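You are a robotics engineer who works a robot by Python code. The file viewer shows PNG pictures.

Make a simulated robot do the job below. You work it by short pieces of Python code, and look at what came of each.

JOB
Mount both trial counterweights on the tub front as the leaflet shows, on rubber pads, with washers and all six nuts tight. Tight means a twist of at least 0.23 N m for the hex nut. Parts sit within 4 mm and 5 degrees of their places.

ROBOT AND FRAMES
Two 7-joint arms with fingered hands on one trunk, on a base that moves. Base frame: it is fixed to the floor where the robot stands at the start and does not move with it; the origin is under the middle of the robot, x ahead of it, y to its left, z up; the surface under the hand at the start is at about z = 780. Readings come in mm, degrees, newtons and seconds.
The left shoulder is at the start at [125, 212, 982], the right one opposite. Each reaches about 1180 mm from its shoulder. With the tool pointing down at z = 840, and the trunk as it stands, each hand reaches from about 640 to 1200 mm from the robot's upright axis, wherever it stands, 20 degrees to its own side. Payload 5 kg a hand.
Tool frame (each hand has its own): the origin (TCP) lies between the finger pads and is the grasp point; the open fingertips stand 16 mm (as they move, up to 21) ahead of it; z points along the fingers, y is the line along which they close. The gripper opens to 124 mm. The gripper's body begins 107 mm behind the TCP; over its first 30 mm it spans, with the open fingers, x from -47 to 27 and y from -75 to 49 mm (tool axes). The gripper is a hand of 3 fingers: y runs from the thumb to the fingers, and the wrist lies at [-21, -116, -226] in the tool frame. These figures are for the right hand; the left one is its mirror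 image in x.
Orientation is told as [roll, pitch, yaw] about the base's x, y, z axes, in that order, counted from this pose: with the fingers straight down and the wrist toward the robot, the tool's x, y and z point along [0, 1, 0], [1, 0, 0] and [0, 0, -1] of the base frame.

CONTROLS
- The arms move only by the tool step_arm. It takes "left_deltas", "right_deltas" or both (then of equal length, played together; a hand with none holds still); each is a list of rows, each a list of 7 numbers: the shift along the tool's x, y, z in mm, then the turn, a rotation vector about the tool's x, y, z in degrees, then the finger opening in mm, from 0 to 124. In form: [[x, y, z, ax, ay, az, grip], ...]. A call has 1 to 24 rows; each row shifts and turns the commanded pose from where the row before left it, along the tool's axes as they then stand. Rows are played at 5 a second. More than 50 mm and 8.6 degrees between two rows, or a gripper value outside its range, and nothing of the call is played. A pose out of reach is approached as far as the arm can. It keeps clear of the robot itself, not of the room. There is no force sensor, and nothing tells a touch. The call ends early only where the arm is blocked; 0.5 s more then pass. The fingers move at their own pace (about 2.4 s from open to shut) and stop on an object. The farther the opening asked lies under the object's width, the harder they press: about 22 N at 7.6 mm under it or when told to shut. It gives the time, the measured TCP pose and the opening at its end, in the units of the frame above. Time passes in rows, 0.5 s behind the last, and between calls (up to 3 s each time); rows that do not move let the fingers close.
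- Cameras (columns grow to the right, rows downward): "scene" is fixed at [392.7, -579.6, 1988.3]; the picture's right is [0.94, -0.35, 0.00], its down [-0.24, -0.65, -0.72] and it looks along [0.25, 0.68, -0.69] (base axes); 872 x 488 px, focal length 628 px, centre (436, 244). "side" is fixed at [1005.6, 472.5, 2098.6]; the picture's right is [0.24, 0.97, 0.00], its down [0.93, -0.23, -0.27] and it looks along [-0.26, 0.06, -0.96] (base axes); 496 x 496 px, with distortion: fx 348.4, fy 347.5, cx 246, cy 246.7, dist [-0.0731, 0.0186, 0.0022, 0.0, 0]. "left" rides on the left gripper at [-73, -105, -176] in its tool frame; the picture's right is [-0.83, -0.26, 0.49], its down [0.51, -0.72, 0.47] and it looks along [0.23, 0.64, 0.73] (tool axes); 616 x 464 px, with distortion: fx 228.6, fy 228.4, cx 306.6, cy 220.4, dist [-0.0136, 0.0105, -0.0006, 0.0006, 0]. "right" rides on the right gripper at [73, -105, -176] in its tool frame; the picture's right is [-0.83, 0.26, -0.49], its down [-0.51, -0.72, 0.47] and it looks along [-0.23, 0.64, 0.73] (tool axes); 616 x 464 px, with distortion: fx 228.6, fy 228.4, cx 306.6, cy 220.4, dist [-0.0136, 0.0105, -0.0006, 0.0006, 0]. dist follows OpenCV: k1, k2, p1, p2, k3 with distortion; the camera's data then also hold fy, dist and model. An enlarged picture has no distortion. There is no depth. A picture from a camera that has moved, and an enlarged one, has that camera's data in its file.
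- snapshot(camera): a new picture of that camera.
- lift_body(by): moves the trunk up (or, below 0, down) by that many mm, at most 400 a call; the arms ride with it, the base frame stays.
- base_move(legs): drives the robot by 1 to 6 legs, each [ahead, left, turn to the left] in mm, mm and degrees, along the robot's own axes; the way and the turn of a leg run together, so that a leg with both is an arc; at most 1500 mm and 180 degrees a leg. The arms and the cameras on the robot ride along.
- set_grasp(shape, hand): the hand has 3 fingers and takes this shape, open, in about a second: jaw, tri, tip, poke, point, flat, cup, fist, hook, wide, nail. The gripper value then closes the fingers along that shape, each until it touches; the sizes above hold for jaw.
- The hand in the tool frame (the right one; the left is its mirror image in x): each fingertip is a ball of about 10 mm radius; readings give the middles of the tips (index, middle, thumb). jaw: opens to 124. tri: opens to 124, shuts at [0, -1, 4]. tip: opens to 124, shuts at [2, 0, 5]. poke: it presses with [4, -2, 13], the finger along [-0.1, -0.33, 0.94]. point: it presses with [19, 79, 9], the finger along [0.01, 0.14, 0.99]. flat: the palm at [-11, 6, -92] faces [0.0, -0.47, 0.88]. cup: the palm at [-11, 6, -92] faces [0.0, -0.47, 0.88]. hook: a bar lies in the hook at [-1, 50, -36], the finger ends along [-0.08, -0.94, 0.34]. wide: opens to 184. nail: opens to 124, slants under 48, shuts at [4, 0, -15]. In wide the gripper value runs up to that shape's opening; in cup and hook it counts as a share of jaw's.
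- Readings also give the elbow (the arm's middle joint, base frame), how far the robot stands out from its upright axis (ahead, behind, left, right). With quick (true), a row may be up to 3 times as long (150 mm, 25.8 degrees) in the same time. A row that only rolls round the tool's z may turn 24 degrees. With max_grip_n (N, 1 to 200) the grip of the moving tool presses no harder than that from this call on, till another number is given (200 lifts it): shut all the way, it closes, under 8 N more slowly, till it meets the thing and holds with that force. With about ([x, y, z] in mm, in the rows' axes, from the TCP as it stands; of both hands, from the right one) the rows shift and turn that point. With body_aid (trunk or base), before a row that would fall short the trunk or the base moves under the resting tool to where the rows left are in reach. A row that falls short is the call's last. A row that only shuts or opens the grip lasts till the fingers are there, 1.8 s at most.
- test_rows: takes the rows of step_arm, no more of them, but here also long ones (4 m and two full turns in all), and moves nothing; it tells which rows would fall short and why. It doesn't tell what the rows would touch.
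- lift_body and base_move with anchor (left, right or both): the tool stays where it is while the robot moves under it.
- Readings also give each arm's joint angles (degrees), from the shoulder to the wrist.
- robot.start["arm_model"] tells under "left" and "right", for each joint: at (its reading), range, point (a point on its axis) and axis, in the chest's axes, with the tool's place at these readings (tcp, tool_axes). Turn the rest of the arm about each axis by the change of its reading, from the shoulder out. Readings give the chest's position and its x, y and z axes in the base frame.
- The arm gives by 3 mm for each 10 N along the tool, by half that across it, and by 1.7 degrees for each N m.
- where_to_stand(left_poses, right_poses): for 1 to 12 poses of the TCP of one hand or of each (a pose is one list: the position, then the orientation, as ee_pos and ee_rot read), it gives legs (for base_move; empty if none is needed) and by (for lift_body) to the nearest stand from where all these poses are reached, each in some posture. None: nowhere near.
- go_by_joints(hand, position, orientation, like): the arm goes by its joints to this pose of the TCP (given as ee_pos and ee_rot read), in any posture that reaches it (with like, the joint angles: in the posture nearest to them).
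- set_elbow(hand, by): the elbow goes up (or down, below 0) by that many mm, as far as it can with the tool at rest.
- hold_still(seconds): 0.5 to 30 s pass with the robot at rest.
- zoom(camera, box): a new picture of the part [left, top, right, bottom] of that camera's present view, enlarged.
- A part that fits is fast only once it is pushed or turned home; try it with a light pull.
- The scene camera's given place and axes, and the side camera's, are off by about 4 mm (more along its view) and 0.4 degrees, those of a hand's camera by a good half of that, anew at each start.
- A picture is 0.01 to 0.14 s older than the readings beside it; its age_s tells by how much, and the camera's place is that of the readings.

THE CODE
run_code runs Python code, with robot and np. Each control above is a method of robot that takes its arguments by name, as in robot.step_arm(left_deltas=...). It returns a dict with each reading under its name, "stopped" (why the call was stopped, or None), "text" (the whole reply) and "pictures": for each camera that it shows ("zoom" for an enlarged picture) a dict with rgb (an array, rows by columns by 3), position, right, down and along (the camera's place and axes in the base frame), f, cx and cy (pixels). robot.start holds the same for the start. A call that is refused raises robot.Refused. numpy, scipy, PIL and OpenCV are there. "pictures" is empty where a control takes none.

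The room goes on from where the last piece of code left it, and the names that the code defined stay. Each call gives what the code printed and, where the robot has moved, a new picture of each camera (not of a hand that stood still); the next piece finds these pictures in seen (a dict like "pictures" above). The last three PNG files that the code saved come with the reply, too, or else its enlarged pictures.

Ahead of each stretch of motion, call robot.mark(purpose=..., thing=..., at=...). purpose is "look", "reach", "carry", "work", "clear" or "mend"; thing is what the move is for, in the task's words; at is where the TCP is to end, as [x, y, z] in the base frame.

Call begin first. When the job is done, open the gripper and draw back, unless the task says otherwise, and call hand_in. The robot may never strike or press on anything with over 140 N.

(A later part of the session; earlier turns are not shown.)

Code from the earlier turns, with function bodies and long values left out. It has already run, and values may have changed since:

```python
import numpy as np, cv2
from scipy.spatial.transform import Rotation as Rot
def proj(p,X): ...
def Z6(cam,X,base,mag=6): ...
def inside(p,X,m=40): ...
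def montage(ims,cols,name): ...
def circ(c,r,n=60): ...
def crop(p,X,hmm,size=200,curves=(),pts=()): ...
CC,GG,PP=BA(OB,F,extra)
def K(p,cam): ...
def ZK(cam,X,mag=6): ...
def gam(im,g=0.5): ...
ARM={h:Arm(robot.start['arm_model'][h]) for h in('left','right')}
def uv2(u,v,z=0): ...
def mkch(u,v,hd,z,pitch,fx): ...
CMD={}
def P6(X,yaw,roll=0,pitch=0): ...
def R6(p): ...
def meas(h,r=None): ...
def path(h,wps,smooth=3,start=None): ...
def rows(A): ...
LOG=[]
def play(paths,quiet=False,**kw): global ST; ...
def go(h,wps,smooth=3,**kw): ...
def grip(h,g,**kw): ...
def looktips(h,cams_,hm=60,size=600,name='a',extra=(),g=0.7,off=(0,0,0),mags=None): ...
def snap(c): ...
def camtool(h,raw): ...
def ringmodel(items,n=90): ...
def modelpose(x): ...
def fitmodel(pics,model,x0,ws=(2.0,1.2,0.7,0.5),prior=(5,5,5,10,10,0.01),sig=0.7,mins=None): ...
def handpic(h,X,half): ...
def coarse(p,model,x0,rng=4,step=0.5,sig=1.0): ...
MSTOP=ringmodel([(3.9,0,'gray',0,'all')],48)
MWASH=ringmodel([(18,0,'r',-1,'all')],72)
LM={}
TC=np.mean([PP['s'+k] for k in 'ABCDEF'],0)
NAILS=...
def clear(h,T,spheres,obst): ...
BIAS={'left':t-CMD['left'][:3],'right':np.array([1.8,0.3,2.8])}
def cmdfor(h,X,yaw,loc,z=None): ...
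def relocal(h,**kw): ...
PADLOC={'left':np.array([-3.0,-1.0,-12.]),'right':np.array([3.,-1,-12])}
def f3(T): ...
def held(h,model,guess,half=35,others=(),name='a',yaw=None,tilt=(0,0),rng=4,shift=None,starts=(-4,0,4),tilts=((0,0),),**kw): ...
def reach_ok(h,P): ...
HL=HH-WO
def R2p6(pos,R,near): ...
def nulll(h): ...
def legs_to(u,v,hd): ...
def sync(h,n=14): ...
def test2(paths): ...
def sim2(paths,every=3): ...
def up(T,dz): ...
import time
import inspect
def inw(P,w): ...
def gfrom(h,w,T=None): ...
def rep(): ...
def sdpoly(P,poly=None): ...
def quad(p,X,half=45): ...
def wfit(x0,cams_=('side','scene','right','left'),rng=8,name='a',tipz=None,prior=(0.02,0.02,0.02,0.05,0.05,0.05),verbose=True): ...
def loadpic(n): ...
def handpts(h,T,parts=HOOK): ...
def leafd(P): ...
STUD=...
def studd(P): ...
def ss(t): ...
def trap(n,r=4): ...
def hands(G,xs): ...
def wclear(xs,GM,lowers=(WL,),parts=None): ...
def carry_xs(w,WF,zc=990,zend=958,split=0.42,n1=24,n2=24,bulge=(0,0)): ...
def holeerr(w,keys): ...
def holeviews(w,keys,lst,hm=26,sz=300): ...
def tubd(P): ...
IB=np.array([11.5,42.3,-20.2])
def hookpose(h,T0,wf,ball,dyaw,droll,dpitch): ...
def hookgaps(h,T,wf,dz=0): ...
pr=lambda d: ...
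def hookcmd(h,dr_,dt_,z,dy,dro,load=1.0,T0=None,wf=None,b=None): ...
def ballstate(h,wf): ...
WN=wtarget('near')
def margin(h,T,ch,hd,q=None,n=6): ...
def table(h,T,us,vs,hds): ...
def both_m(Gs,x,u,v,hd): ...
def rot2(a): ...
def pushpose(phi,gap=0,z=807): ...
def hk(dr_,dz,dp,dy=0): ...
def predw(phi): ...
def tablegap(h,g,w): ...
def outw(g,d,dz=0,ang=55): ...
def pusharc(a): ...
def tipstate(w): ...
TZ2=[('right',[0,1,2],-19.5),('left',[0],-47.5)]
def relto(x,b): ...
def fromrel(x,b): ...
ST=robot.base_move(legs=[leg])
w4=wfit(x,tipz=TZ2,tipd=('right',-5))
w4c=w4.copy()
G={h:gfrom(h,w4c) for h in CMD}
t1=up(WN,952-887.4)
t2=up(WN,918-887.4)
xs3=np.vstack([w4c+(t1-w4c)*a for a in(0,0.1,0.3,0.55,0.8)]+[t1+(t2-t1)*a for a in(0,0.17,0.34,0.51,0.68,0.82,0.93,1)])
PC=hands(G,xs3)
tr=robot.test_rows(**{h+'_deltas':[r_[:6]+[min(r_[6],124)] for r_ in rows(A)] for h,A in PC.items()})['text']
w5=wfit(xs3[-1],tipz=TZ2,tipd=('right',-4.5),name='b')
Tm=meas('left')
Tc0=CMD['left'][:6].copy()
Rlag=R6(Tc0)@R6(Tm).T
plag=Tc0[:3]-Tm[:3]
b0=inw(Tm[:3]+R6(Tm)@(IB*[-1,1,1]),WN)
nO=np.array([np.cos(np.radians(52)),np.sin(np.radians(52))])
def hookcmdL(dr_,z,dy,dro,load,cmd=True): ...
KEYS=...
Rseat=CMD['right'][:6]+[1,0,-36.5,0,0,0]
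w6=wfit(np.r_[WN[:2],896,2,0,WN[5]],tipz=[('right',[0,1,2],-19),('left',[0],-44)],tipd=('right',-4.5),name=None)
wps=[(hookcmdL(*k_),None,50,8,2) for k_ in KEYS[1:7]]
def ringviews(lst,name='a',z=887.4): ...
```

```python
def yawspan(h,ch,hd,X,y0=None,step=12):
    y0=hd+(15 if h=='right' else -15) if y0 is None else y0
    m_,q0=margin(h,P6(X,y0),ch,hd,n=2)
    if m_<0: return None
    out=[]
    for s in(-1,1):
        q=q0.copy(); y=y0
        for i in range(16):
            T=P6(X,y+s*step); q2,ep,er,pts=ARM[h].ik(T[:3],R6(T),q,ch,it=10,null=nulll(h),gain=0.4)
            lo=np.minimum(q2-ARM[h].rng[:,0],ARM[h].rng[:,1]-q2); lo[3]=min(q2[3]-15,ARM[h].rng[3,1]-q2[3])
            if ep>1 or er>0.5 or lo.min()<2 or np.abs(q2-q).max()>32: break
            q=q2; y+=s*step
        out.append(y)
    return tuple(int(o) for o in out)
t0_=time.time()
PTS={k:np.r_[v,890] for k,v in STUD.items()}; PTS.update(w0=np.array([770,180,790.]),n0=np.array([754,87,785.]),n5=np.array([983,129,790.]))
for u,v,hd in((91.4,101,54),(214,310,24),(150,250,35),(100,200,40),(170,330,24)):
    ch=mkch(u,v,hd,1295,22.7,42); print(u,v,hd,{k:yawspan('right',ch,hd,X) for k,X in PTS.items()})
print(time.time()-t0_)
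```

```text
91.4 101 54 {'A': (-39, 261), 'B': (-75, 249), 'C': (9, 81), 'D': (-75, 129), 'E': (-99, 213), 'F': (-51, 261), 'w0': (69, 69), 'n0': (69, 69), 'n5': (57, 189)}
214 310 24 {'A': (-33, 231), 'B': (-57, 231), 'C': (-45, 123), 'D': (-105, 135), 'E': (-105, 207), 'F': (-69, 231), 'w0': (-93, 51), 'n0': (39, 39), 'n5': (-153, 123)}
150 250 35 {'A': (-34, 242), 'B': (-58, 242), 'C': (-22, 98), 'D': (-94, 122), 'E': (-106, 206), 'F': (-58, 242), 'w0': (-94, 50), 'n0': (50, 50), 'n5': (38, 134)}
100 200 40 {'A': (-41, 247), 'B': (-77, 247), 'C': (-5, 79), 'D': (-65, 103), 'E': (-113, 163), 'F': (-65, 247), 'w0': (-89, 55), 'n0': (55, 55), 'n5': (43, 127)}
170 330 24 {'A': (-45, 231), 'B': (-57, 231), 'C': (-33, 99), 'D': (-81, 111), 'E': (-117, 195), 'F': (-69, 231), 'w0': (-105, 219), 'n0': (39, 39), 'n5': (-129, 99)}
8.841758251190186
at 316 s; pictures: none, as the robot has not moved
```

```python
print(PADLOC,{k:np.round(v,1).tolist() for k,v in PP.items() if k[0] in 'wnd'}); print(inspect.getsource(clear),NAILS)
ims=[]
for cam in('side','scene'):
    p=ZK(cam,np.array([860,160,790.]),4 if cam=='scene' else 5); g=np.linspace(-170,170,680); gx,gy=np.meshgrid(g,-g); P=np.stack([gx,gy,0*gx],-1).reshape(-1,3)+[850,160,793.]
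    uv_=proj(p,P).reshape(680,680,2).astype(np.float32)-0.5; im=cv2.remap(p['rgb'],uv_[...,0],uv_[...,1],cv2.INTER_CUBIC)
    for k,v in PP.items():
        if k[0] in 'wnd': cv2.putText(im,k,(int((v[0]-680)*2),int((330-v[1])*2)),0,0.5,(255,0,0),1)
    ims.append(im)
montage(ims,2,'a')
```

```text
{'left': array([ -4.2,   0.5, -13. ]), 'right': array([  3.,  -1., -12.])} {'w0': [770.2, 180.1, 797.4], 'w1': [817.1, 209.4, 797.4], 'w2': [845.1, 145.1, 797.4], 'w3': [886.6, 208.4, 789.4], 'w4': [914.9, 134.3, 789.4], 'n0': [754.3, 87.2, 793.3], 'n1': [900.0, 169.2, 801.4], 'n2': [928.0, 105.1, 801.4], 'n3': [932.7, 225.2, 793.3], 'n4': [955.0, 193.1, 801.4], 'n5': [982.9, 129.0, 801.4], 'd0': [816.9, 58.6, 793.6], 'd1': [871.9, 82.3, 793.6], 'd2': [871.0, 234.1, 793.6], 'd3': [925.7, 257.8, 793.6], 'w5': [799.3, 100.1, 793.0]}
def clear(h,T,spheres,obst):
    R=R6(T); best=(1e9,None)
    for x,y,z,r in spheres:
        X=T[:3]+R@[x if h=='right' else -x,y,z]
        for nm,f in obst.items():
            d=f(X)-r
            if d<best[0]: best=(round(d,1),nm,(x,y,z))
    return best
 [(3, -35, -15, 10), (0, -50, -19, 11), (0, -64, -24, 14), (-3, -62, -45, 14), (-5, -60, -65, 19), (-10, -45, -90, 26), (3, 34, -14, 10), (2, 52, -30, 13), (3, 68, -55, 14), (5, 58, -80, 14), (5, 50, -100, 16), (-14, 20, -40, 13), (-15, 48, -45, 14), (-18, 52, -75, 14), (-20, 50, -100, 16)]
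at 316 s; pictures: a.png
```

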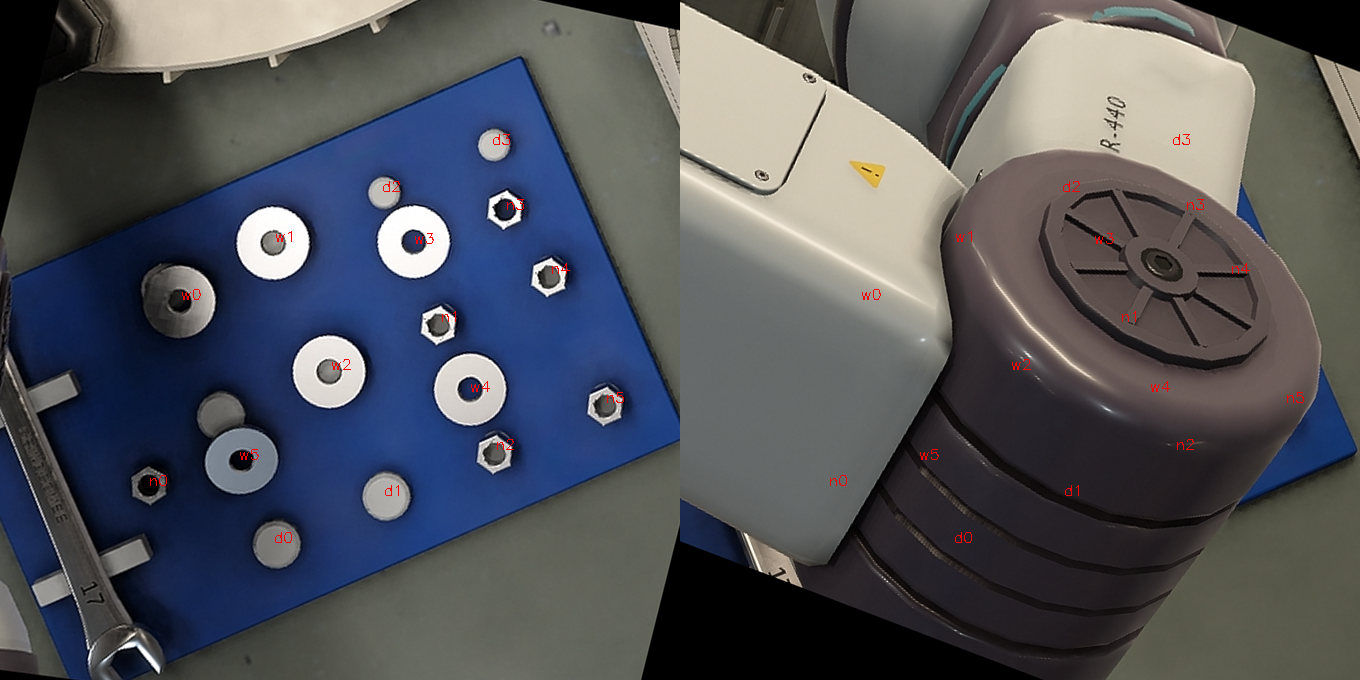

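```python
def cyl(c,r,top): return lambda X:np.hypot(max(np.hypot(X[0]-c[0],X[1]-c[1])-r,0),max(X[2]-top,0))
PED={'p0':((766,186),12),'p1':(PP['w1'][:2],12),'p2':(PP['w2'][:2],12),'p5':((790.5,123),12),'d0':((818.3,57.8),12),'d1':((873,82),12),'d2':((872,234),8),'d3':((927,257.5),8)}
for k in('n1','n2','n4','n5'): PED['q'+k]=(PP[k][:2],8)
LEFT=set(['w%d'%i for i in range(6)]+['n%d'%i for i in range(6)])
def obstacles(skip=()):
    o={k:cyl(c,r,793.5) for k,(c,r) in PED.items() if k not in skip}
    for k in LEFT:
        if k not in skip: o[k]=cyl(PP[k],18 if k[0]=='w' else 9.9,PP[k][2]+(4 if k=='w5' else 0))
    for i,c in enumerate(np.linspace([672,168],[745,0],12)): o['wr%d'%i]=cyl(c,12 if i<10 else 19,806)
    o['rest1']=cyl((712,141),9,800); o['rest2']=cyl((748,57),9,800); o['tub']=cyl(TC,302,840); o['leaf']=lambda X:leafd(X[None])[0]
    return o
OWN={'w0':'p0','w1':'p1','w2':'p2'}
keep=set(LEFT)
for k in('w0','w1','w2','w5','w3','w4'):
    zb=PP[k][2]-4 if k!='w5' else 785.4; ob=obstacles((k,OWN.get(k)))
    print(k,[(y,)+clear('right',cmdfor('right',PP[k],y,PADLOC['right'],z=zb-5+BIAS['right'][2])+np.r_[BIAS['right'][:2],0,0,0,0],NAILS,ob)[:2] for y in range(-75,90,15)]); LEFT.discard(k)
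LEFT=keep
Lc=CMD['left'][:6].copy(); R0c=CMD['right'][:6].copy(); bN=np.array(ST['robot x, y, heading']); bS=np.r_[uv2(214,310)[:2],24.]
bb=inw(Lc[:3]+R6(Lc)@(IB*[-1,1,1]),WN)
def hkl(dr_,dz,dp,dy=0): return hookpose('left',Lc,WN,bb+np.r_[dr_*nO,dz],dy,0,dp)
PARKL=fromrel(np.array([540,430,1010,0,0,0.]),bN)
PLs=path('left',[(hkl(6,6,-1),124,4),(hkl(9,35,-8),124,14,5),(hkl(16,85,-16,-8),124,24,5),(PARKL,124,40,7)],smooth=3)
Rh=fromrel(relto(P6([772,185,965],-30),bS),bN); print(Rh,PARKL)
Ra=R0c+[1,0,0,0,0,-16]; Ra[3:5]*=0.3; Rb=np.r_[Ra[:2],950,0,0,Ra[5]]
PRs=path('right',[(Ra,100,50,8,5),(Rb,100,22),(Rh,60,25,8)],smooth=3); PRs[1:10,6]=100
for T in PLs[:10]:
    g=hookgaps('left',T[:6],WN); print(round(min(g['iW'],g['mW']),1),round(g['tW'],1),round(min(g['iT'],g['mT']),1),end=' | ')
print(len(PLs),len(PRs)); test2({'left':PLs,'right':PRs}); sim2({'left':PLs,'right':PRs},5)
```

```text
w0 [(-75, np.float64(6.5), 'p5'), (-60, np.float64(7.4), 'p5'), (-45, np.float64(12.5), 'p5'), (-30, np.float64(11.4), 'w2'), (-15, np.float64(11.9), 'w2'), (0, np.float64(4.5), 'w1'), (15, np.float64(-2.1), 'w1'), (30, np.float64(-4.5), 'w1'), (45, np.float64(-3.2), 'w1'), (60, np.float64(2.4), 'w1'), (75, np.float64(10.7), 'w1')]
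w1 [(-75, np.float64(8.1), 'w2'), (-60, np.float64(8.0), 'w2'), (-45, np.float64(10.0), 'w2'), (-30, np.float64(17.7), 'w3'), (-15, np.float64(12.6), 'w3'), (0, np.float64(5.3), 'p0'), (15, np.float64(2.9), 'p0'), (30, np.float64(2.9), 'p0'), (45, np.float64(6.7), 'p0'), (60, np.float64(12.4), 'p5'), (75, np.float64(10.8), 'p5')]
w2 [(-75, np.float64(4.9), 'p1'), (-60, np.float64(5.0), 'p1'), (-45, np.float64(11.3), 'p1'), (-30, np.float64(9.5), 'p0'), (-15, np.float64(12.3), 'w4'), (0, np.float64(5.0), 'p5'), (15, np.float64(2.9), 'p5'), (30, np.float64(-0.5), 'w5'), (45, np.float64(-0.6), 'w5'), (60, np.float64(1.0), 'w5'), (75, np.float64(9.9), 'w5')]
w5 [(-75, np.float64(-8.6), 'd0'), (-60, np.float64(-9.1), 'd0'), (-45, np.float64(-6.2), 'p5'), (-30, np.float64(-0.4), 'p5'), (-15, np.float64(3.3), 'n0'), (0, np.float64(-4.9), 'n0'), (15, np.float64(-6.4), 'n0'), (30, np.float64(-9.6), 'rest2'), (45, np.float64(-9.6), 'rest2'), (60, np.float64(3.5), 'rest2'), (75, np.float64(-1.0), 'p5')]
w3 [(-75, np.float64(-10.0), 'n1'), (-60, np.float64(-10.0), 'n1'), (-45, np.float64(-7.5), 'd2'), (-30, np.float64(-0.6), 'd2'), (-15, np.float64(-2.7), 'p1'), (0, np.float64(-3.1), 'p1'), (15, np.float64(-5.2), 'n3'), (30, np.float64(-3.9), 'n3'), (45, np.float64(-2.1), 'p2'), (60, np.float64(-2.8), 'p2'), (75, np.float64(3.3), 'n1')]
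w4 [(-75, np.float64(-10.0), 'n1'), (-60, np.float64(-10.0), 'n1'), (-45, np.float64(-7.4), 'n2'), (-30, np.float64(0.9), 'n2'), (-15, np.float64(-3.1), 'p2'), (0, np.float64(-2.5), 'p2'), (15, np.float64(4.2), 'n5'), (30, np.float64(0.4), 'd1'), (45, np.float64(-3.1), 'd1'), (60, np.float64(-2.9), 'd1'), (75, np.float64(2.3), 'n2')]
[742.43 321.18 965.     0.     0.     0.1 ] [  10.62  818.86 1010.      0.      0.     54.1 ]
3.8 7.5 1.4 | 4.2 8.7 2.6 | 5.4 10.9 5.1 | 4.7 15.5 9.5 | 5.8 22.5 17.3 | 8.1 34.0 30.8 | 10.8 43.9 45.9 | 18.1 54.0 62.1 | 35.6 66.6 79.1 | 58.0 81.2 98.9 | 23 22
every row is in reach
left fingertips at the last pose, as now bent (base frame): [[46.0, 846.0, 1030.0], [25.0, 865.0, 1022.0], [96.0, 831.0, 1061.0]]
right fingertips at the last pose, as now bent (base frame): [[790.0, 325.0, 961.0], [773.0, 306.0, 962.0], [698.0, 337.0, 962.0]]
0 L [  97.   11.  -89.   64.   75. -100.  127.] R [ 112.   85. -115.  118.   90.  -32.  -14.] 319 ('wrist', 'hand') [1165, 1275] 
5 L [ 100.   10.  -92.   66.   72. -105.  128.] R [ 111.   87. -116.  122.   66.  -32.   16.] 306 ('wrist', 'hand') [1189, 1274] 
10 L [ 106.   23.  -96.   90.   65. -105.  121.] R [ 116.   90. -111.  128.   65.  -41.   23.] 312 ('wrist', 'hand') [1239, 1280] 
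15 L [ 111.   54. -100.  121.   54.  -89.  101.] R [ 117.   88. -111.  132.   43.  -62.   72.] 414 ('cam', 'cam') [1275, 1282] 
20 L [ 114.   88. -101.  132.   54.  -62.   59.] R [ 117.   81. -109.  129.   45.  -87.  106.] 603 ('cam', 'cam') [1286, 1287] 
22 L [ 115.   94. -100.  132.   58.  -56.   47.] R [ 117.   80. -109.  129.   45.  -88.  108.] 606 ('upper', 'upper') [1284, 1288]
at 316 s; pictures: scene, side
```

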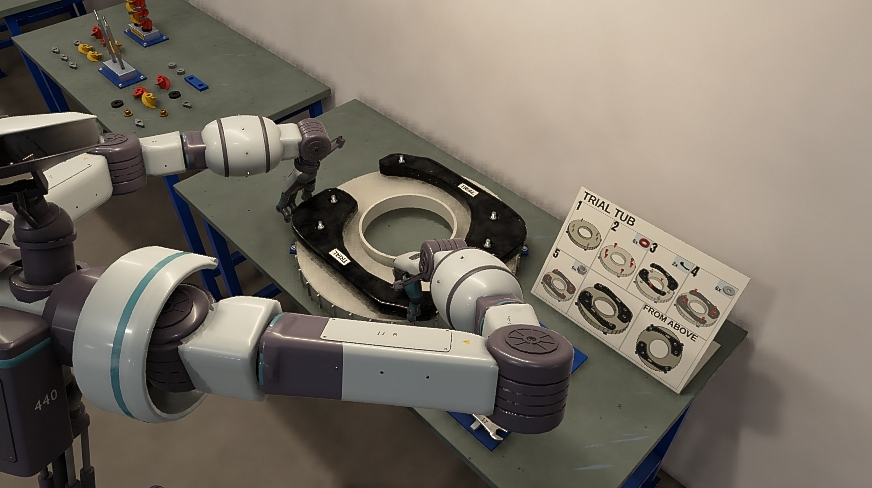

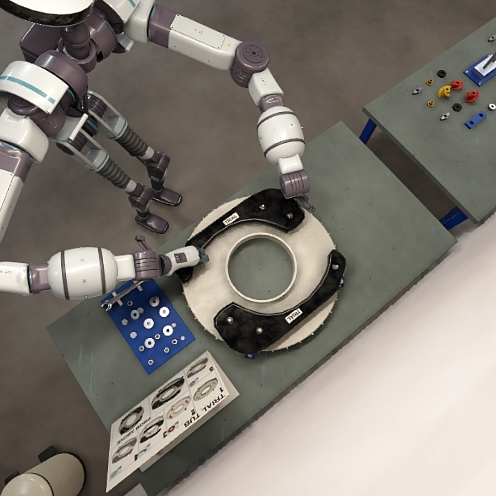

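```python
robot.mark(purpose='clear',thing='second counterweight',at=[float(v) for v in Rh[:3]])
play({'left':PLs,'right':PRs})
robot.mark(purpose='reach',thing='washer',at=[770.,180.,790.])
def drive(u,v,hd,**kw):
    global ST
    b0_=np.array(ST['robot x, y, heading']); ST=robot.base_move(legs=legs_to(u,v,hd),**kw); print(ST['stopped'],ST['robot x, y, heading'])
    b1_=np.array(ST['robot x, y, heading']); dh=b1_[2]-b0_[2]
    for h in CMD:
        if kw.get('anchor') not in(h,'both'):
            CMD[h][:2]=b1_[:2]+rot2(dh)@(CMD[h][:2]-b0_[:2]); CMD[h][3:5]=rot2(dh)@CMD[h][3:5]; CMD[h][5]+=dh
        sync(h)
drive(214,310,24)
ST=robot.set_grasp(shape='nail',hand='right'); CMD['right'][6]=124; print(ST['right_fingertips'],ST['right_joint angles'])
ringviews([('side',k) for k in 'ABCDEF']+[('scene',k) for k in 'ABCDEF'])
```

```text
t 321.9 left at [  10.6   818.1  1011.5     0.06    0.08   54.1 ] err [-0.02 -0.76  1.5   0.06  0.08 -0.  ] grip 39.6 tips [[-11.7, 41.1, -19.2], [15.2, 46.2, -11.0], [-62.0, 59.7, -50.7]] q [120.1, 94.6, -104.4, 132.1, 59.0, -57.2, 46.3] elbow [-487.3, 575.6, 1276.4]
t 321.9 right at [741.8 321.5 967.   -0.2  -0.2   0.1] err [-0.63  0.32  2.   -0.2  -0.2  -0.  ] grip 59.2 tips [[8.6, 39.7, 4.7], [-15.2, 40.2, 4.9], [0.5, -41.4, 3.6]] q [121.6, 80.4, -113.2, 129.0, 46.0, -88.3, 107.8] elbow [693.5, -126.1, 1290.7]
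None [66.8, 370.2, 23.3]
sync left [ 396.16  974.79 1011.79   -0.05    0.14   22.74] was [ 392.64  978.86 1010.      0.      0.     23.3 ] rms 0.36
sync right [764.18 168.86 966.2   -0.14  -0.   -31.18] was [766.39 176.66 965.     0.     0.   -30.7 ] rms 0.42
[[0.1, 70.1, 2.9], [-12.5, -4.1, -51.2], [0.0, -72.1, 1.8]] [121.6, 80.4, -113.2, 129.0, 46.0, -88.3, 107.8]
at 343 s; pictures: scene, right, left, side, a.png
```

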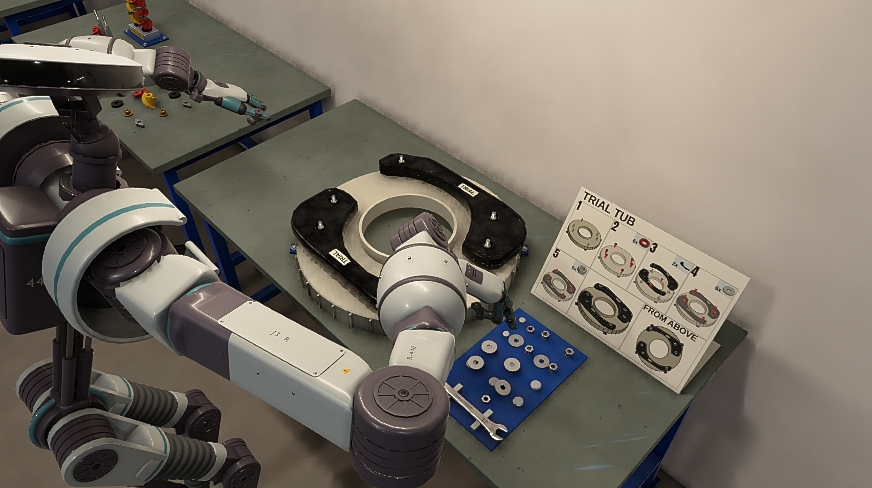

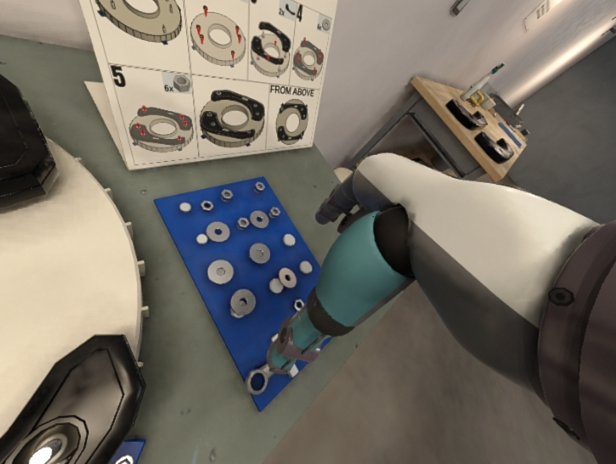

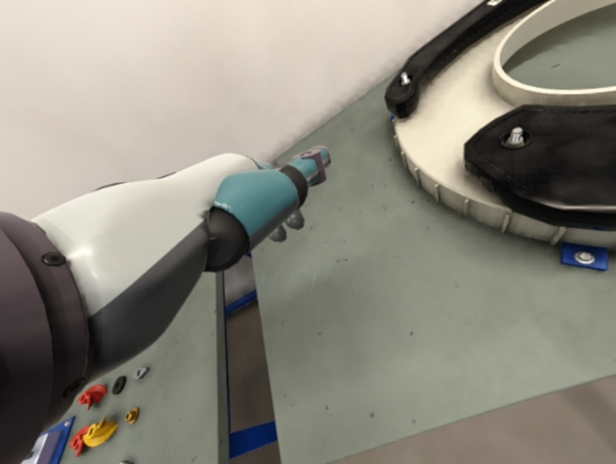

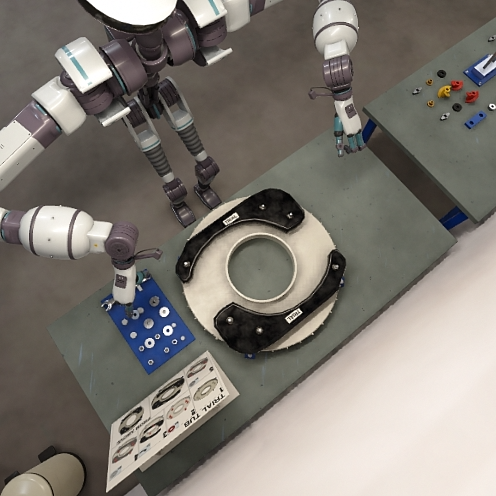

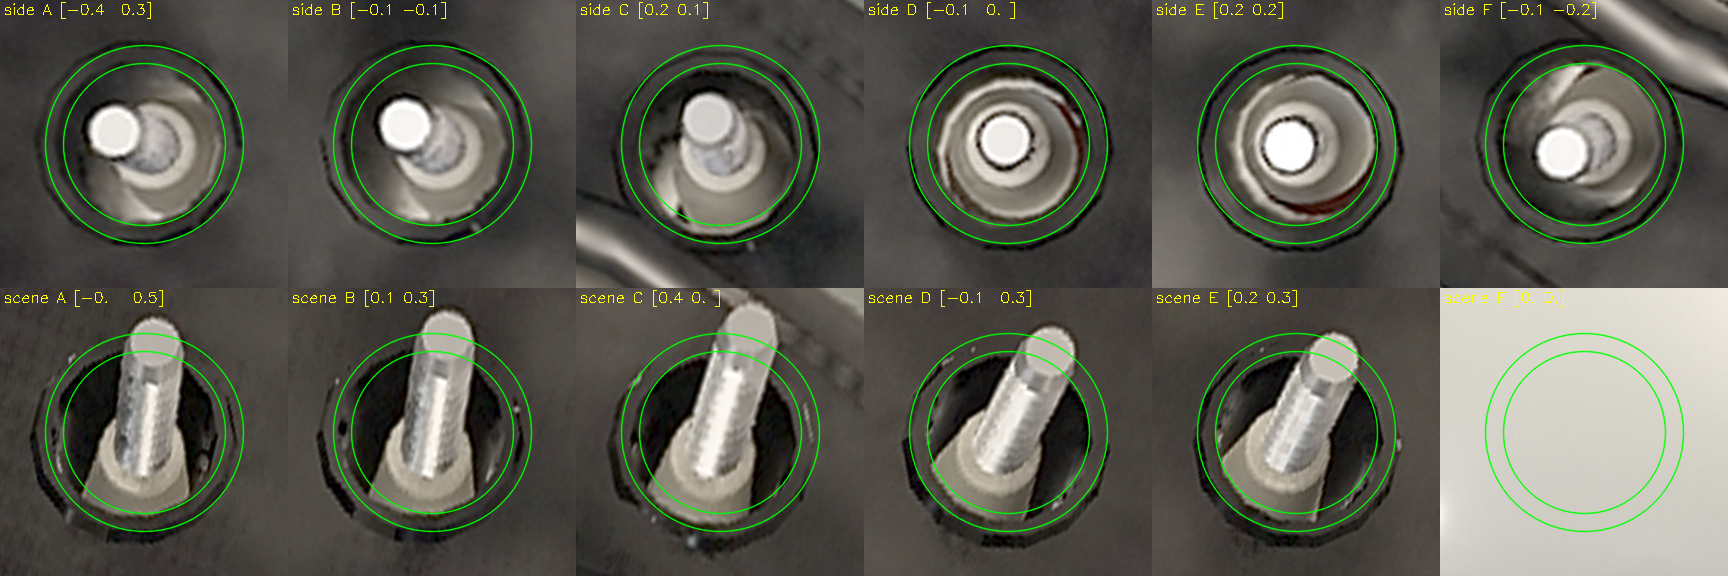

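```python
h='right'; WLOC=np.array([3.,-1.,-8.5])   # washer's top centre in the tool frame
t,R=relocal(h,nmax=10,rng=6)
G=cmdfor(h,PP['w0'],-30,WLOC); H=up(G,22); print(G)
P=path(h,[(up(G,80),48,24),(H,48,18)]); P[1:,6]=48; reach_ok(h,P); play({h:P})
t,R=relocal(h,nmax=10); print('washer in tool',R.T@(PP['w0']-t))
looktips(h,['right','scene'],hm=55,size=500,name='a')
```

```text
localize right shift [0.76 0.12 0.9 ] +- [0.16 0.13 0.33] {'w0': 0.1, 'w1': 0.5, 'w2': 0.1, 'w3': 0.2, 'n0': 0.2, 'n1': 0.2, 'n3': 0.1, 'n4': 0.3, 'w4': 0.1, 'n2': 0.3} tool [765.31 168.87 966.87] -cmd [1.13 0.   0.67]
[768.49 176.97 788.28   0.     0.   -30.  ]
t 353.8 right at [767.9  177.2  809.4   -0.26   0.15 -30.3 ] err [-0.59  0.23 -0.88 -0.26  0.15 -0.3 ] grip 48.0 tips [[3.5, 34.1, -15.2], [-12.8, -4.3, -56.0], [3.4, -35.1, -16.2]] q [106.7, 72.5, -118.7, 120.3, 33.3, -77.3, 119.5] elbow [533.4, -150.7, 1255.3]
localize right shift [ 1.18 -0.23  1.71] +- [0.24 0.17 0.26] {'w1': 0.4, 'w2': 1.0, 'w3': 0.4, 'n1': 0.1, 'n3': 0.6, 'n4': 0.3, 'w4': 1.2, 'n2': 0.5} tool [768.12 176.6  811.46] -cmd [-0.36 -0.37  1.18]
washer in tool [ 4.11  0.08 14.  ]
at 354 s; pictures: scene, right, side, c.png, a.png
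```

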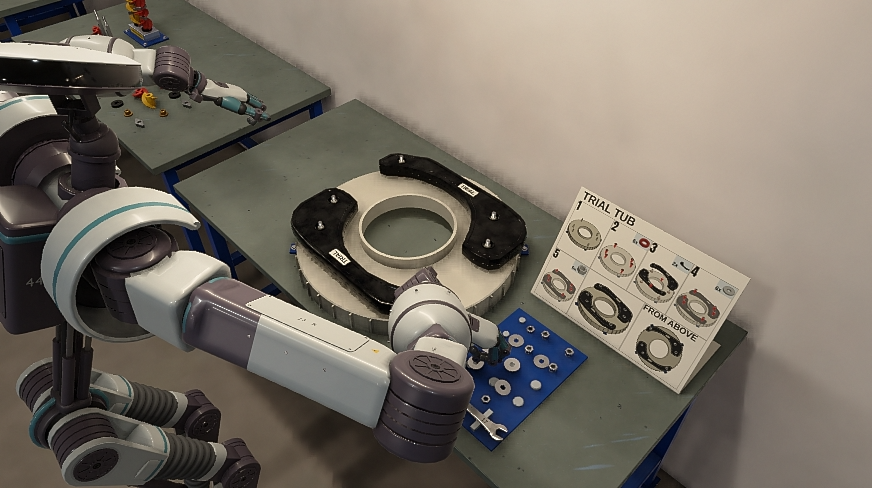

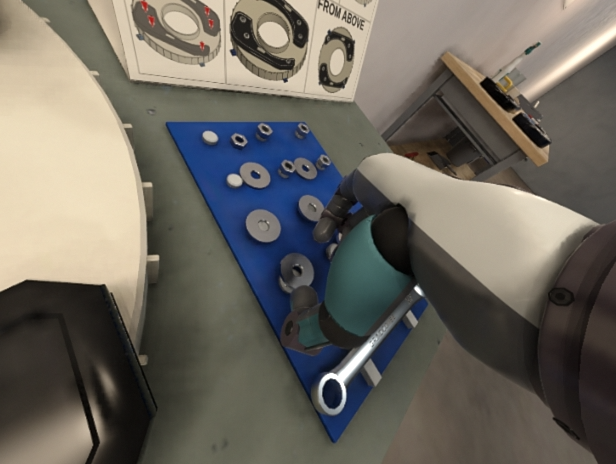

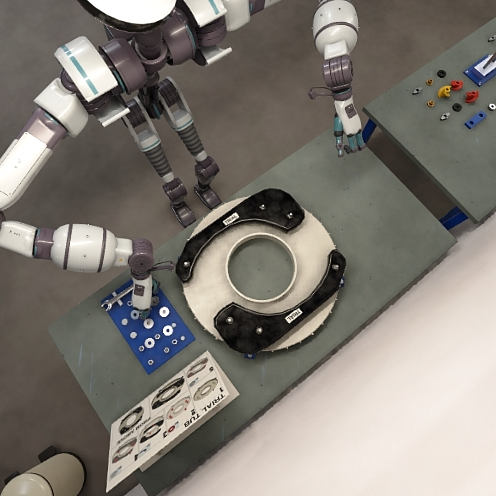

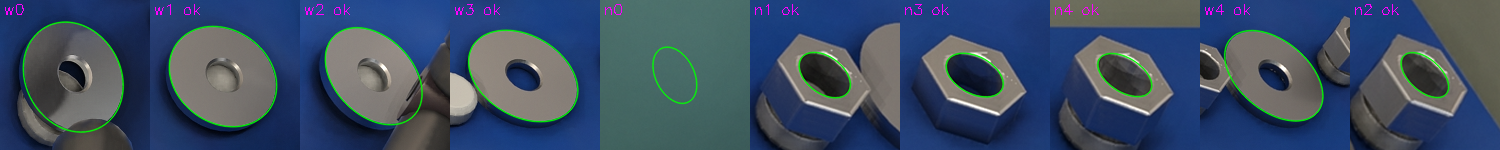

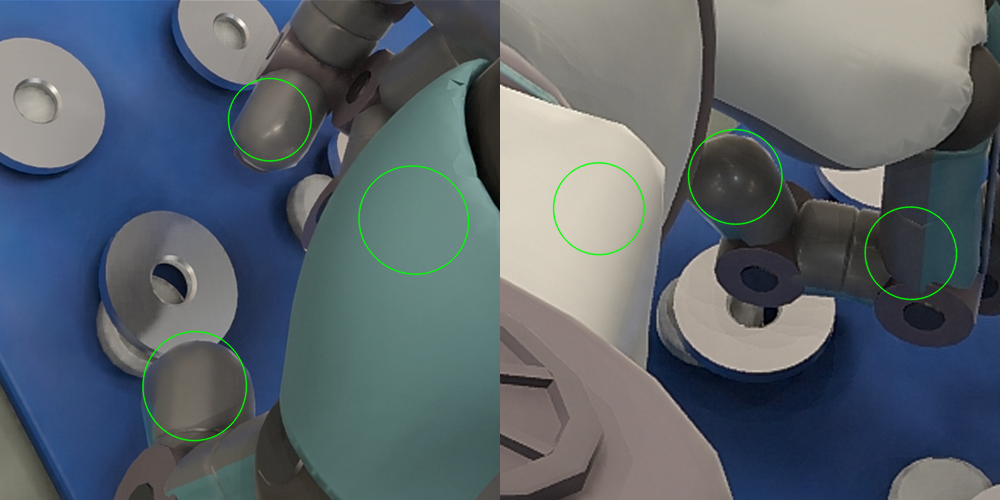

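```python
WLOC=np.array([3.2,-0.5,-8.2])
def wtake(k,yaw,g=48,loc=None,lift=16):
    G=cmdfor(h,PP[k],yaw,WLOC if loc is None else loc)
    go(h,[(up(G,6),g,9),(G,g,4)],smooth=2,quiet=True); e=meas(h)-CMD[h][:6]
    grip(h,0,max_grip_n=6,quiet=True); LM.pop(k,None); LEFT.discard(k)
    print('err at bottom',e.round(1),'width',ST[h+'_grip_width'],ST[h+'_fingertips'])
    assert 30<ST[h+'_grip_width']<41
    if lift: go(h,[(up(G,lift),0,8)],smooth=1)
robot.mark(purpose='reach',thing='washer',at=f3(cmdfor(h,PP['w0'],-30,WLOC)))
wtake('w0',-30)
MW2=ringmodel([(18,0,'gray',0,'all'),(6.3,0,'gray',0,'all')])
hd=held(h,MWASH,WLOC,half=32,starts=(-2,0,2))
```

```text
err at bottom [-0.5  1.2  0.6 -0.3  0.2 -0.3] width 26.7 [[4.4, 22.8, -13.5], [-13.6, -5.6, -63.2], [3.4, -25.2, -16.5]]
Traceback (most recent call last):
  File "code170", line 10, in <module>
    wtake('w0',-30)
    ~~~~~^^^^^^^^^^
  File "code170", line 7, in wtake
    assert 30<ST[h+'_grip_width']<41
           ^^^^^^^^^^^^^^^^^^^^^^^^^
AssertionError
at 357 s; pictures: scene, right, side
```

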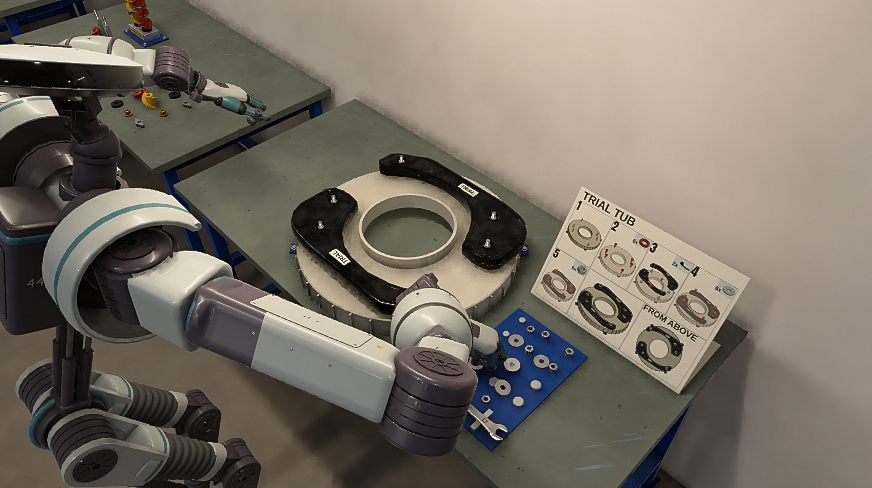

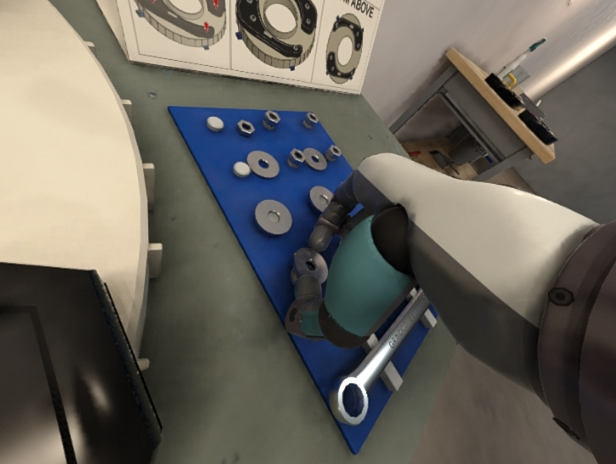

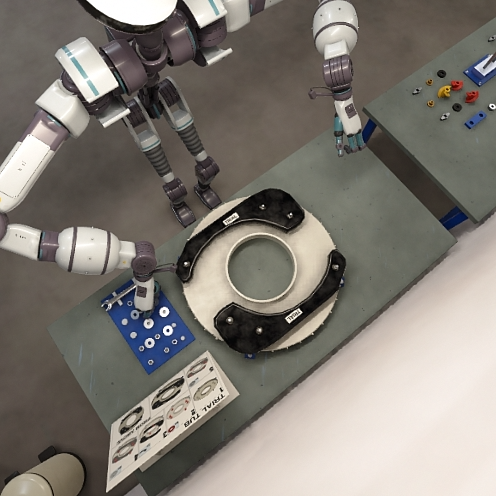

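```python
looktips(h,['right','scene','side'],hm=38,size=600,name='a',off=(0,0,-3))
hd=held(h,MWASH,WLOC,half=32,starts=(-2,0,2),name='b',others=['scene'],tilts=((0,0),(10,0),(-10,0),(0,10),(0,-10)))
for hh,c,m,r in LOG:
    if r['t']<150 and 25<r[hh+'_grip_width']<42: print(hh,r['t'],r[hh+'_grip_width'],r[hh+'_fingertips'],round(m[2],1),round(c[2],1))
```

```text
held: tool [  2.5   -2.38 -10.32] tilt [ 6.88 10.16] yaw -0.0 fit 0.5
right 27.3 34.9 [[4.2, 26.4, -14.6], [-13.4, -4.5, -63.4], [2.7, -29.4, -17.3]] 776.0 772.5
right 28.9 33.9 [[4.1, 25.6, -15.1], [-13.0, -3.3, -71.2], [2.7, -29.8, -16.0]] 815.3 812.5
right 32.5 34.1 [[4.1, 25.6, -15.1], [-13.0, -3.3, -71.2], [2.7, -29.8, -16.0]] 909.8 908.0
right 35.2 33.5 [[4.1, 25.6, -15.1], [-12.6, -3.3, -72.5], [2.7, -29.8, -16.0]] 837.7 835.3
left 62.0 35.7 [[-3.6, 26.7, -14.6], [12.7, -5.2, -64.0], [-3.4, -29.2, -17.6]] 774.9 773.1
left 67.3 34.6 [[-3.6, 26.7, -14.6], [12.5, -1.9, -70.7], [-3.3, -27.4, -17.0]] 907.6 906.9
left 69.6 34.2 [[-4.6, 25.7, -14.5], [12.5, -1.9, -70.7], [-3.1, -27.6, -16.8]] 837.6 835.4
left 80.0 35.6 [[-3.7, 26.8, -15.2], [13.0, -3.6, -61.9], [-2.8, -29.1, -16.4]] 776.5 775.8
left 83.7 32.4 [[-3.9, 26.2, -13.6], [13.0, -3.5, -71.2], [-3.1, -29.9, -16.0]] 922.6 924.5
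left 86.9 32.2 [[-3.9, 26.2, -13.6], [13.0, -3.5, -71.2], [-3.3, -28.4, -15.9]] 910.4 909.6
left 89.3 31.6 [[-3.9, 26.2, -13.6], [12.3, -3.6, -65.2], [-1.5, -28.0, -15.8]] 839.9 839.2
left 99.4 37.9 [[-3.9, 27.3, -13.9], [12.6, -3.9, -56.6], [-3.2, -29.5, -16.2]] 775.2 774.5
left 103.0 34.2 [[-4.6, 26.7, -14.0], [13.1, -3.6, -65.7], [-3.4, -29.3, -16.1]] 907.0 908.4
left 105.3 34.3 [[-4.3, 27.3, -15.2], [13.5, -4.0, -65.6], [-3.4, -29.3, -16.1]] 838.6 839.0
left 112.3 39.5 [[-4.1, 28.8, -14.3], [12.9, -5.8, -56.8], [-2.7, -28.5, -15.1]] 775.0 773.9
left 116.2 33.3 [[-4.0, 26.5, -14.8], [13.5, -3.4, -70.8], [-2.4, -28.1, -15.7]] 909.2 907.8
left 118.8 33.7 [[-4.0, 26.5, -14.8], [13.5, -3.4, -70.8], [-2.4, -28.1, -15.7]] 835.9 835.3
left 125.9 36.1 [[-4.7, 26.6, -14.7], [13.2, -3.7, -60.0], [-2.8, -29.4, -17.7]] 775.1 774.3
left 130.2 33.8 [[-4.3, 25.8, -14.3], [12.5, -3.5, -70.8], [-3.6, -28.2, -17.2]] 906.1 908.2
left 132.6 32.1 [[-4.5, 23.8, -15.0], [12.5, -3.5, -70.8], [-3.1, -27.3, -16.4]] 838.1 838.5
at 357 s; pictures: a.png, b.png
```

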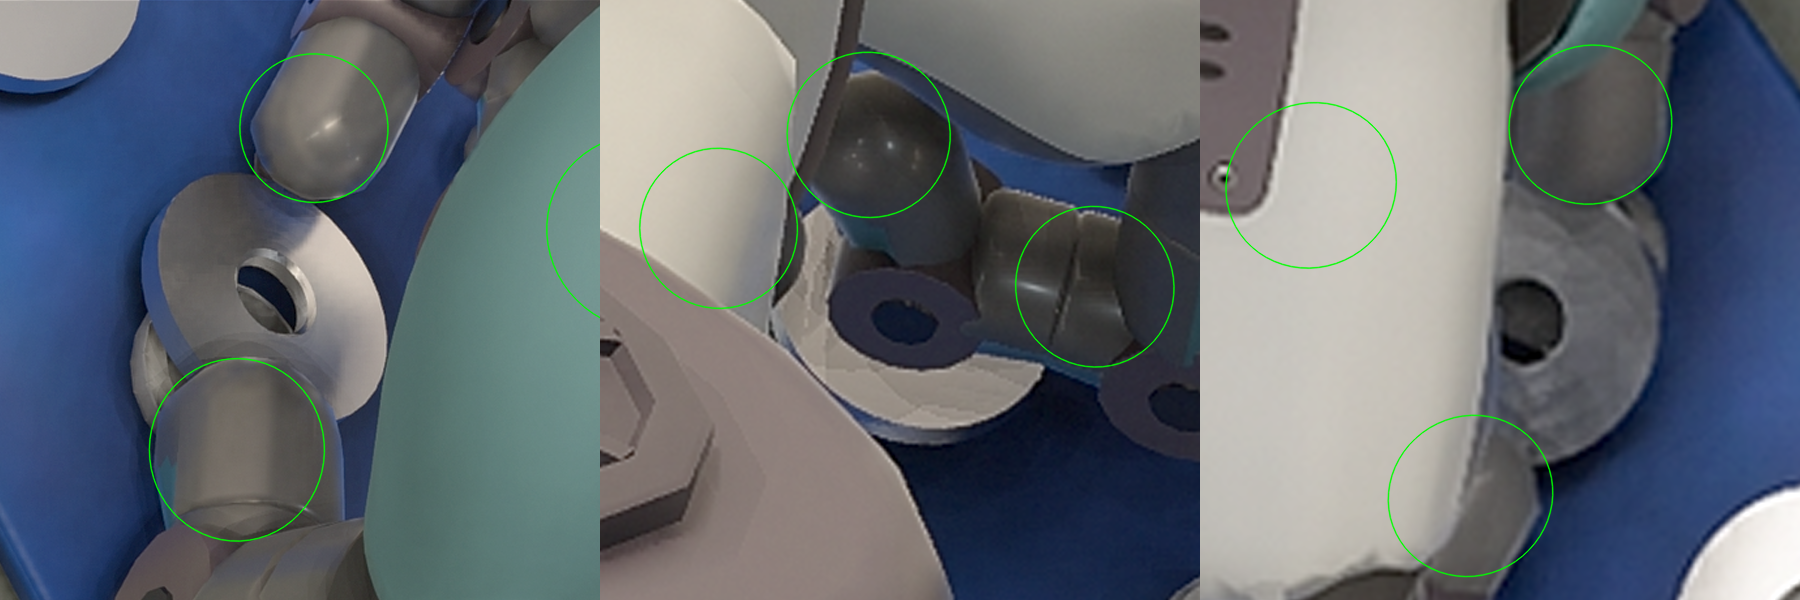

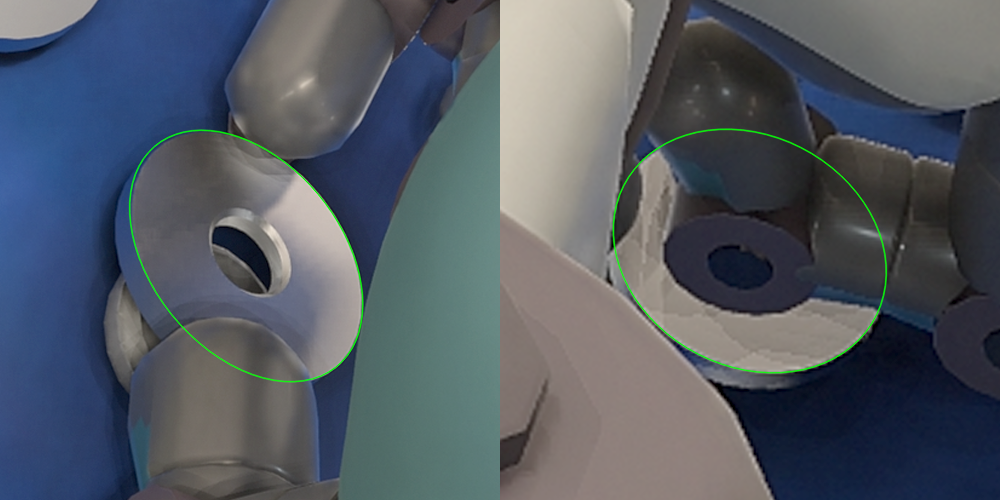

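```python
robot.mark(purpose='mend',thing='washer',at=f3(up(CMD[h],-7.5)))
grip(h,43,quiet=True)
hd=held(h,MWASH,[3,-1,-8.5],half=32,starts=(-2,0,2),name='b'); print(ST[h+'_fingertips'])
assert np.abs(hd['x'][3:5]).max()<4
T=CMD[h][:6].copy(); T[:3]+=R6(T)@[hd['loc'][0]-3.5,hd['loc'][1]+1.5,hd['loc'][2]+15.3]
go(h,[(T,43,3)],smooth=1)
grip(h,0,max_grip_n=6)
hd=held(h,MWASH,[3.5,-1.5,-15.5],half=32,starts=(-2,0,2),name='a',tilts=((0,0),(8,0),(-8,0),(0,8),(0,-8)))
```

```text
held: tool [  3.36  -2.39 -13.35] tilt [11.05 14.92] yaw -0.0 fit 0.69
[[2.9, 30.2, -14.6], [-13.3, -3.8, -57.2], [2.8, -32.9, -17.4]]
Traceback (most recent call last):
  File "code172", line 4, in <module>
    assert np.abs(hd['x'][3:5]).max()<4
           ^^^^^^^^^^^^^^^^^^^^^^^^^^^^
AssertionError
at 359 s; pictures: scene, right, side, b.png
```

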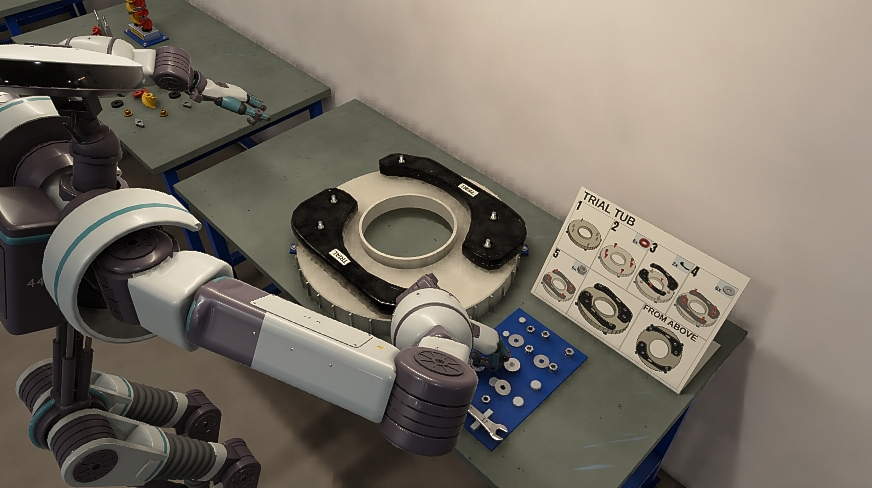

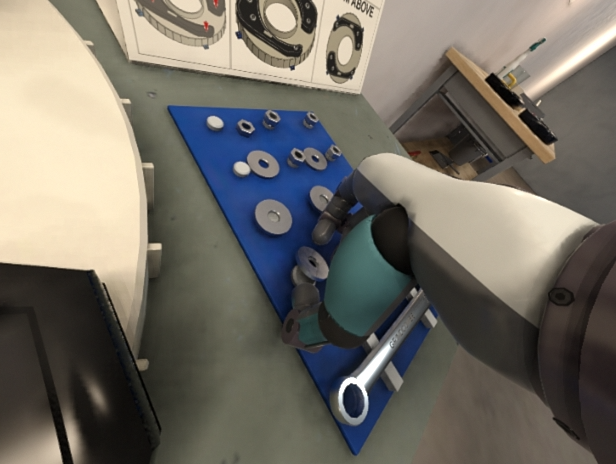

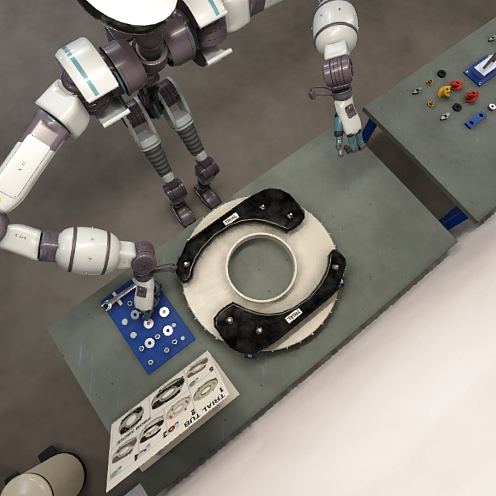

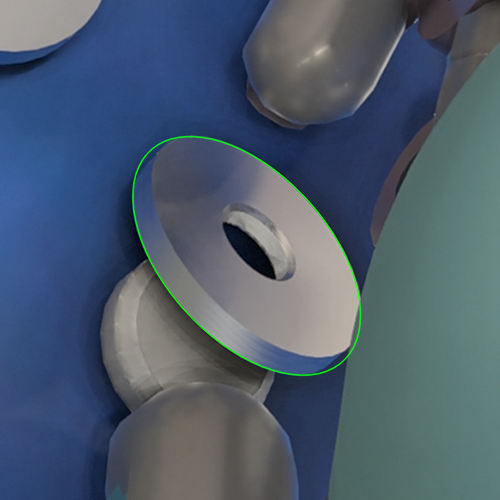

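```python
LEFT.add('w0'); WLOC=np.array([3.3,-0.8,-16.3])
G=cmdfor(h,PP['w1'],-30,WLOC); A=up(CMD[h][:6],26); print(G)
robot.mark(purpose='reach',thing='washer',at=f3(G))
P=path(h,[(A,46,10),(up(G,33),46,16)],smooth=2); reach_ok(h,P); play({h:P})
t,R=relocal(h,nmax=10); print('washer in tool',R.T@(PP['w1']-t))
raw=snap(h); base=K(raw,h); d=t-camtool(h,raw)[0]; ims=[]
for k in('w3','w4','w1'):
    X=PP[k]; p,_=handpic(h,X,24); p['position']=p['position']+d
    ims.append(crop(p,X,22,600,[circ(X,18),circ(X-[0,0,4],18),circ(X,6.5),circ(X-[0,0,1],5.5)])[0])
montage(ims,3,'a')
```

```text
[816.52 206.49 779.95   0.     0.   -30.  ]
t 360.5 right at [814.4  206.   812.7   -0.4    0.11 -30.2 ] err [-2.12 -0.49 -0.25 -0.4   0.11 -0.2 ] grip 45.3 tips [[2.0, 31.8, -14.5], [-13.3, -3.8, -57.2], [2.8, -34.2, -17.6]] q [108.0, 67.1, -117.4, 113.8, 37.4, -76.2, 117.6] elbow [567.6, -114.2, 1254.2]
localize right shift [ 1.18  0.55 -0.23] +- [0.14 0.16 0.2 ] {'w1': 0.1, 'w3': 0.2, 'n3': 0.1, 'n1': 0.2, 'n4': 0.3, 'n0': 0.6, 'n5': 0.3} tool [816.24 206.38 814.26] -cmd [-0.27 -0.11  1.31]
washer in tool [ 3.15 -0.75 16.8 ]
at 361 s; pictures: scene, right, side, c.png, a.png
```

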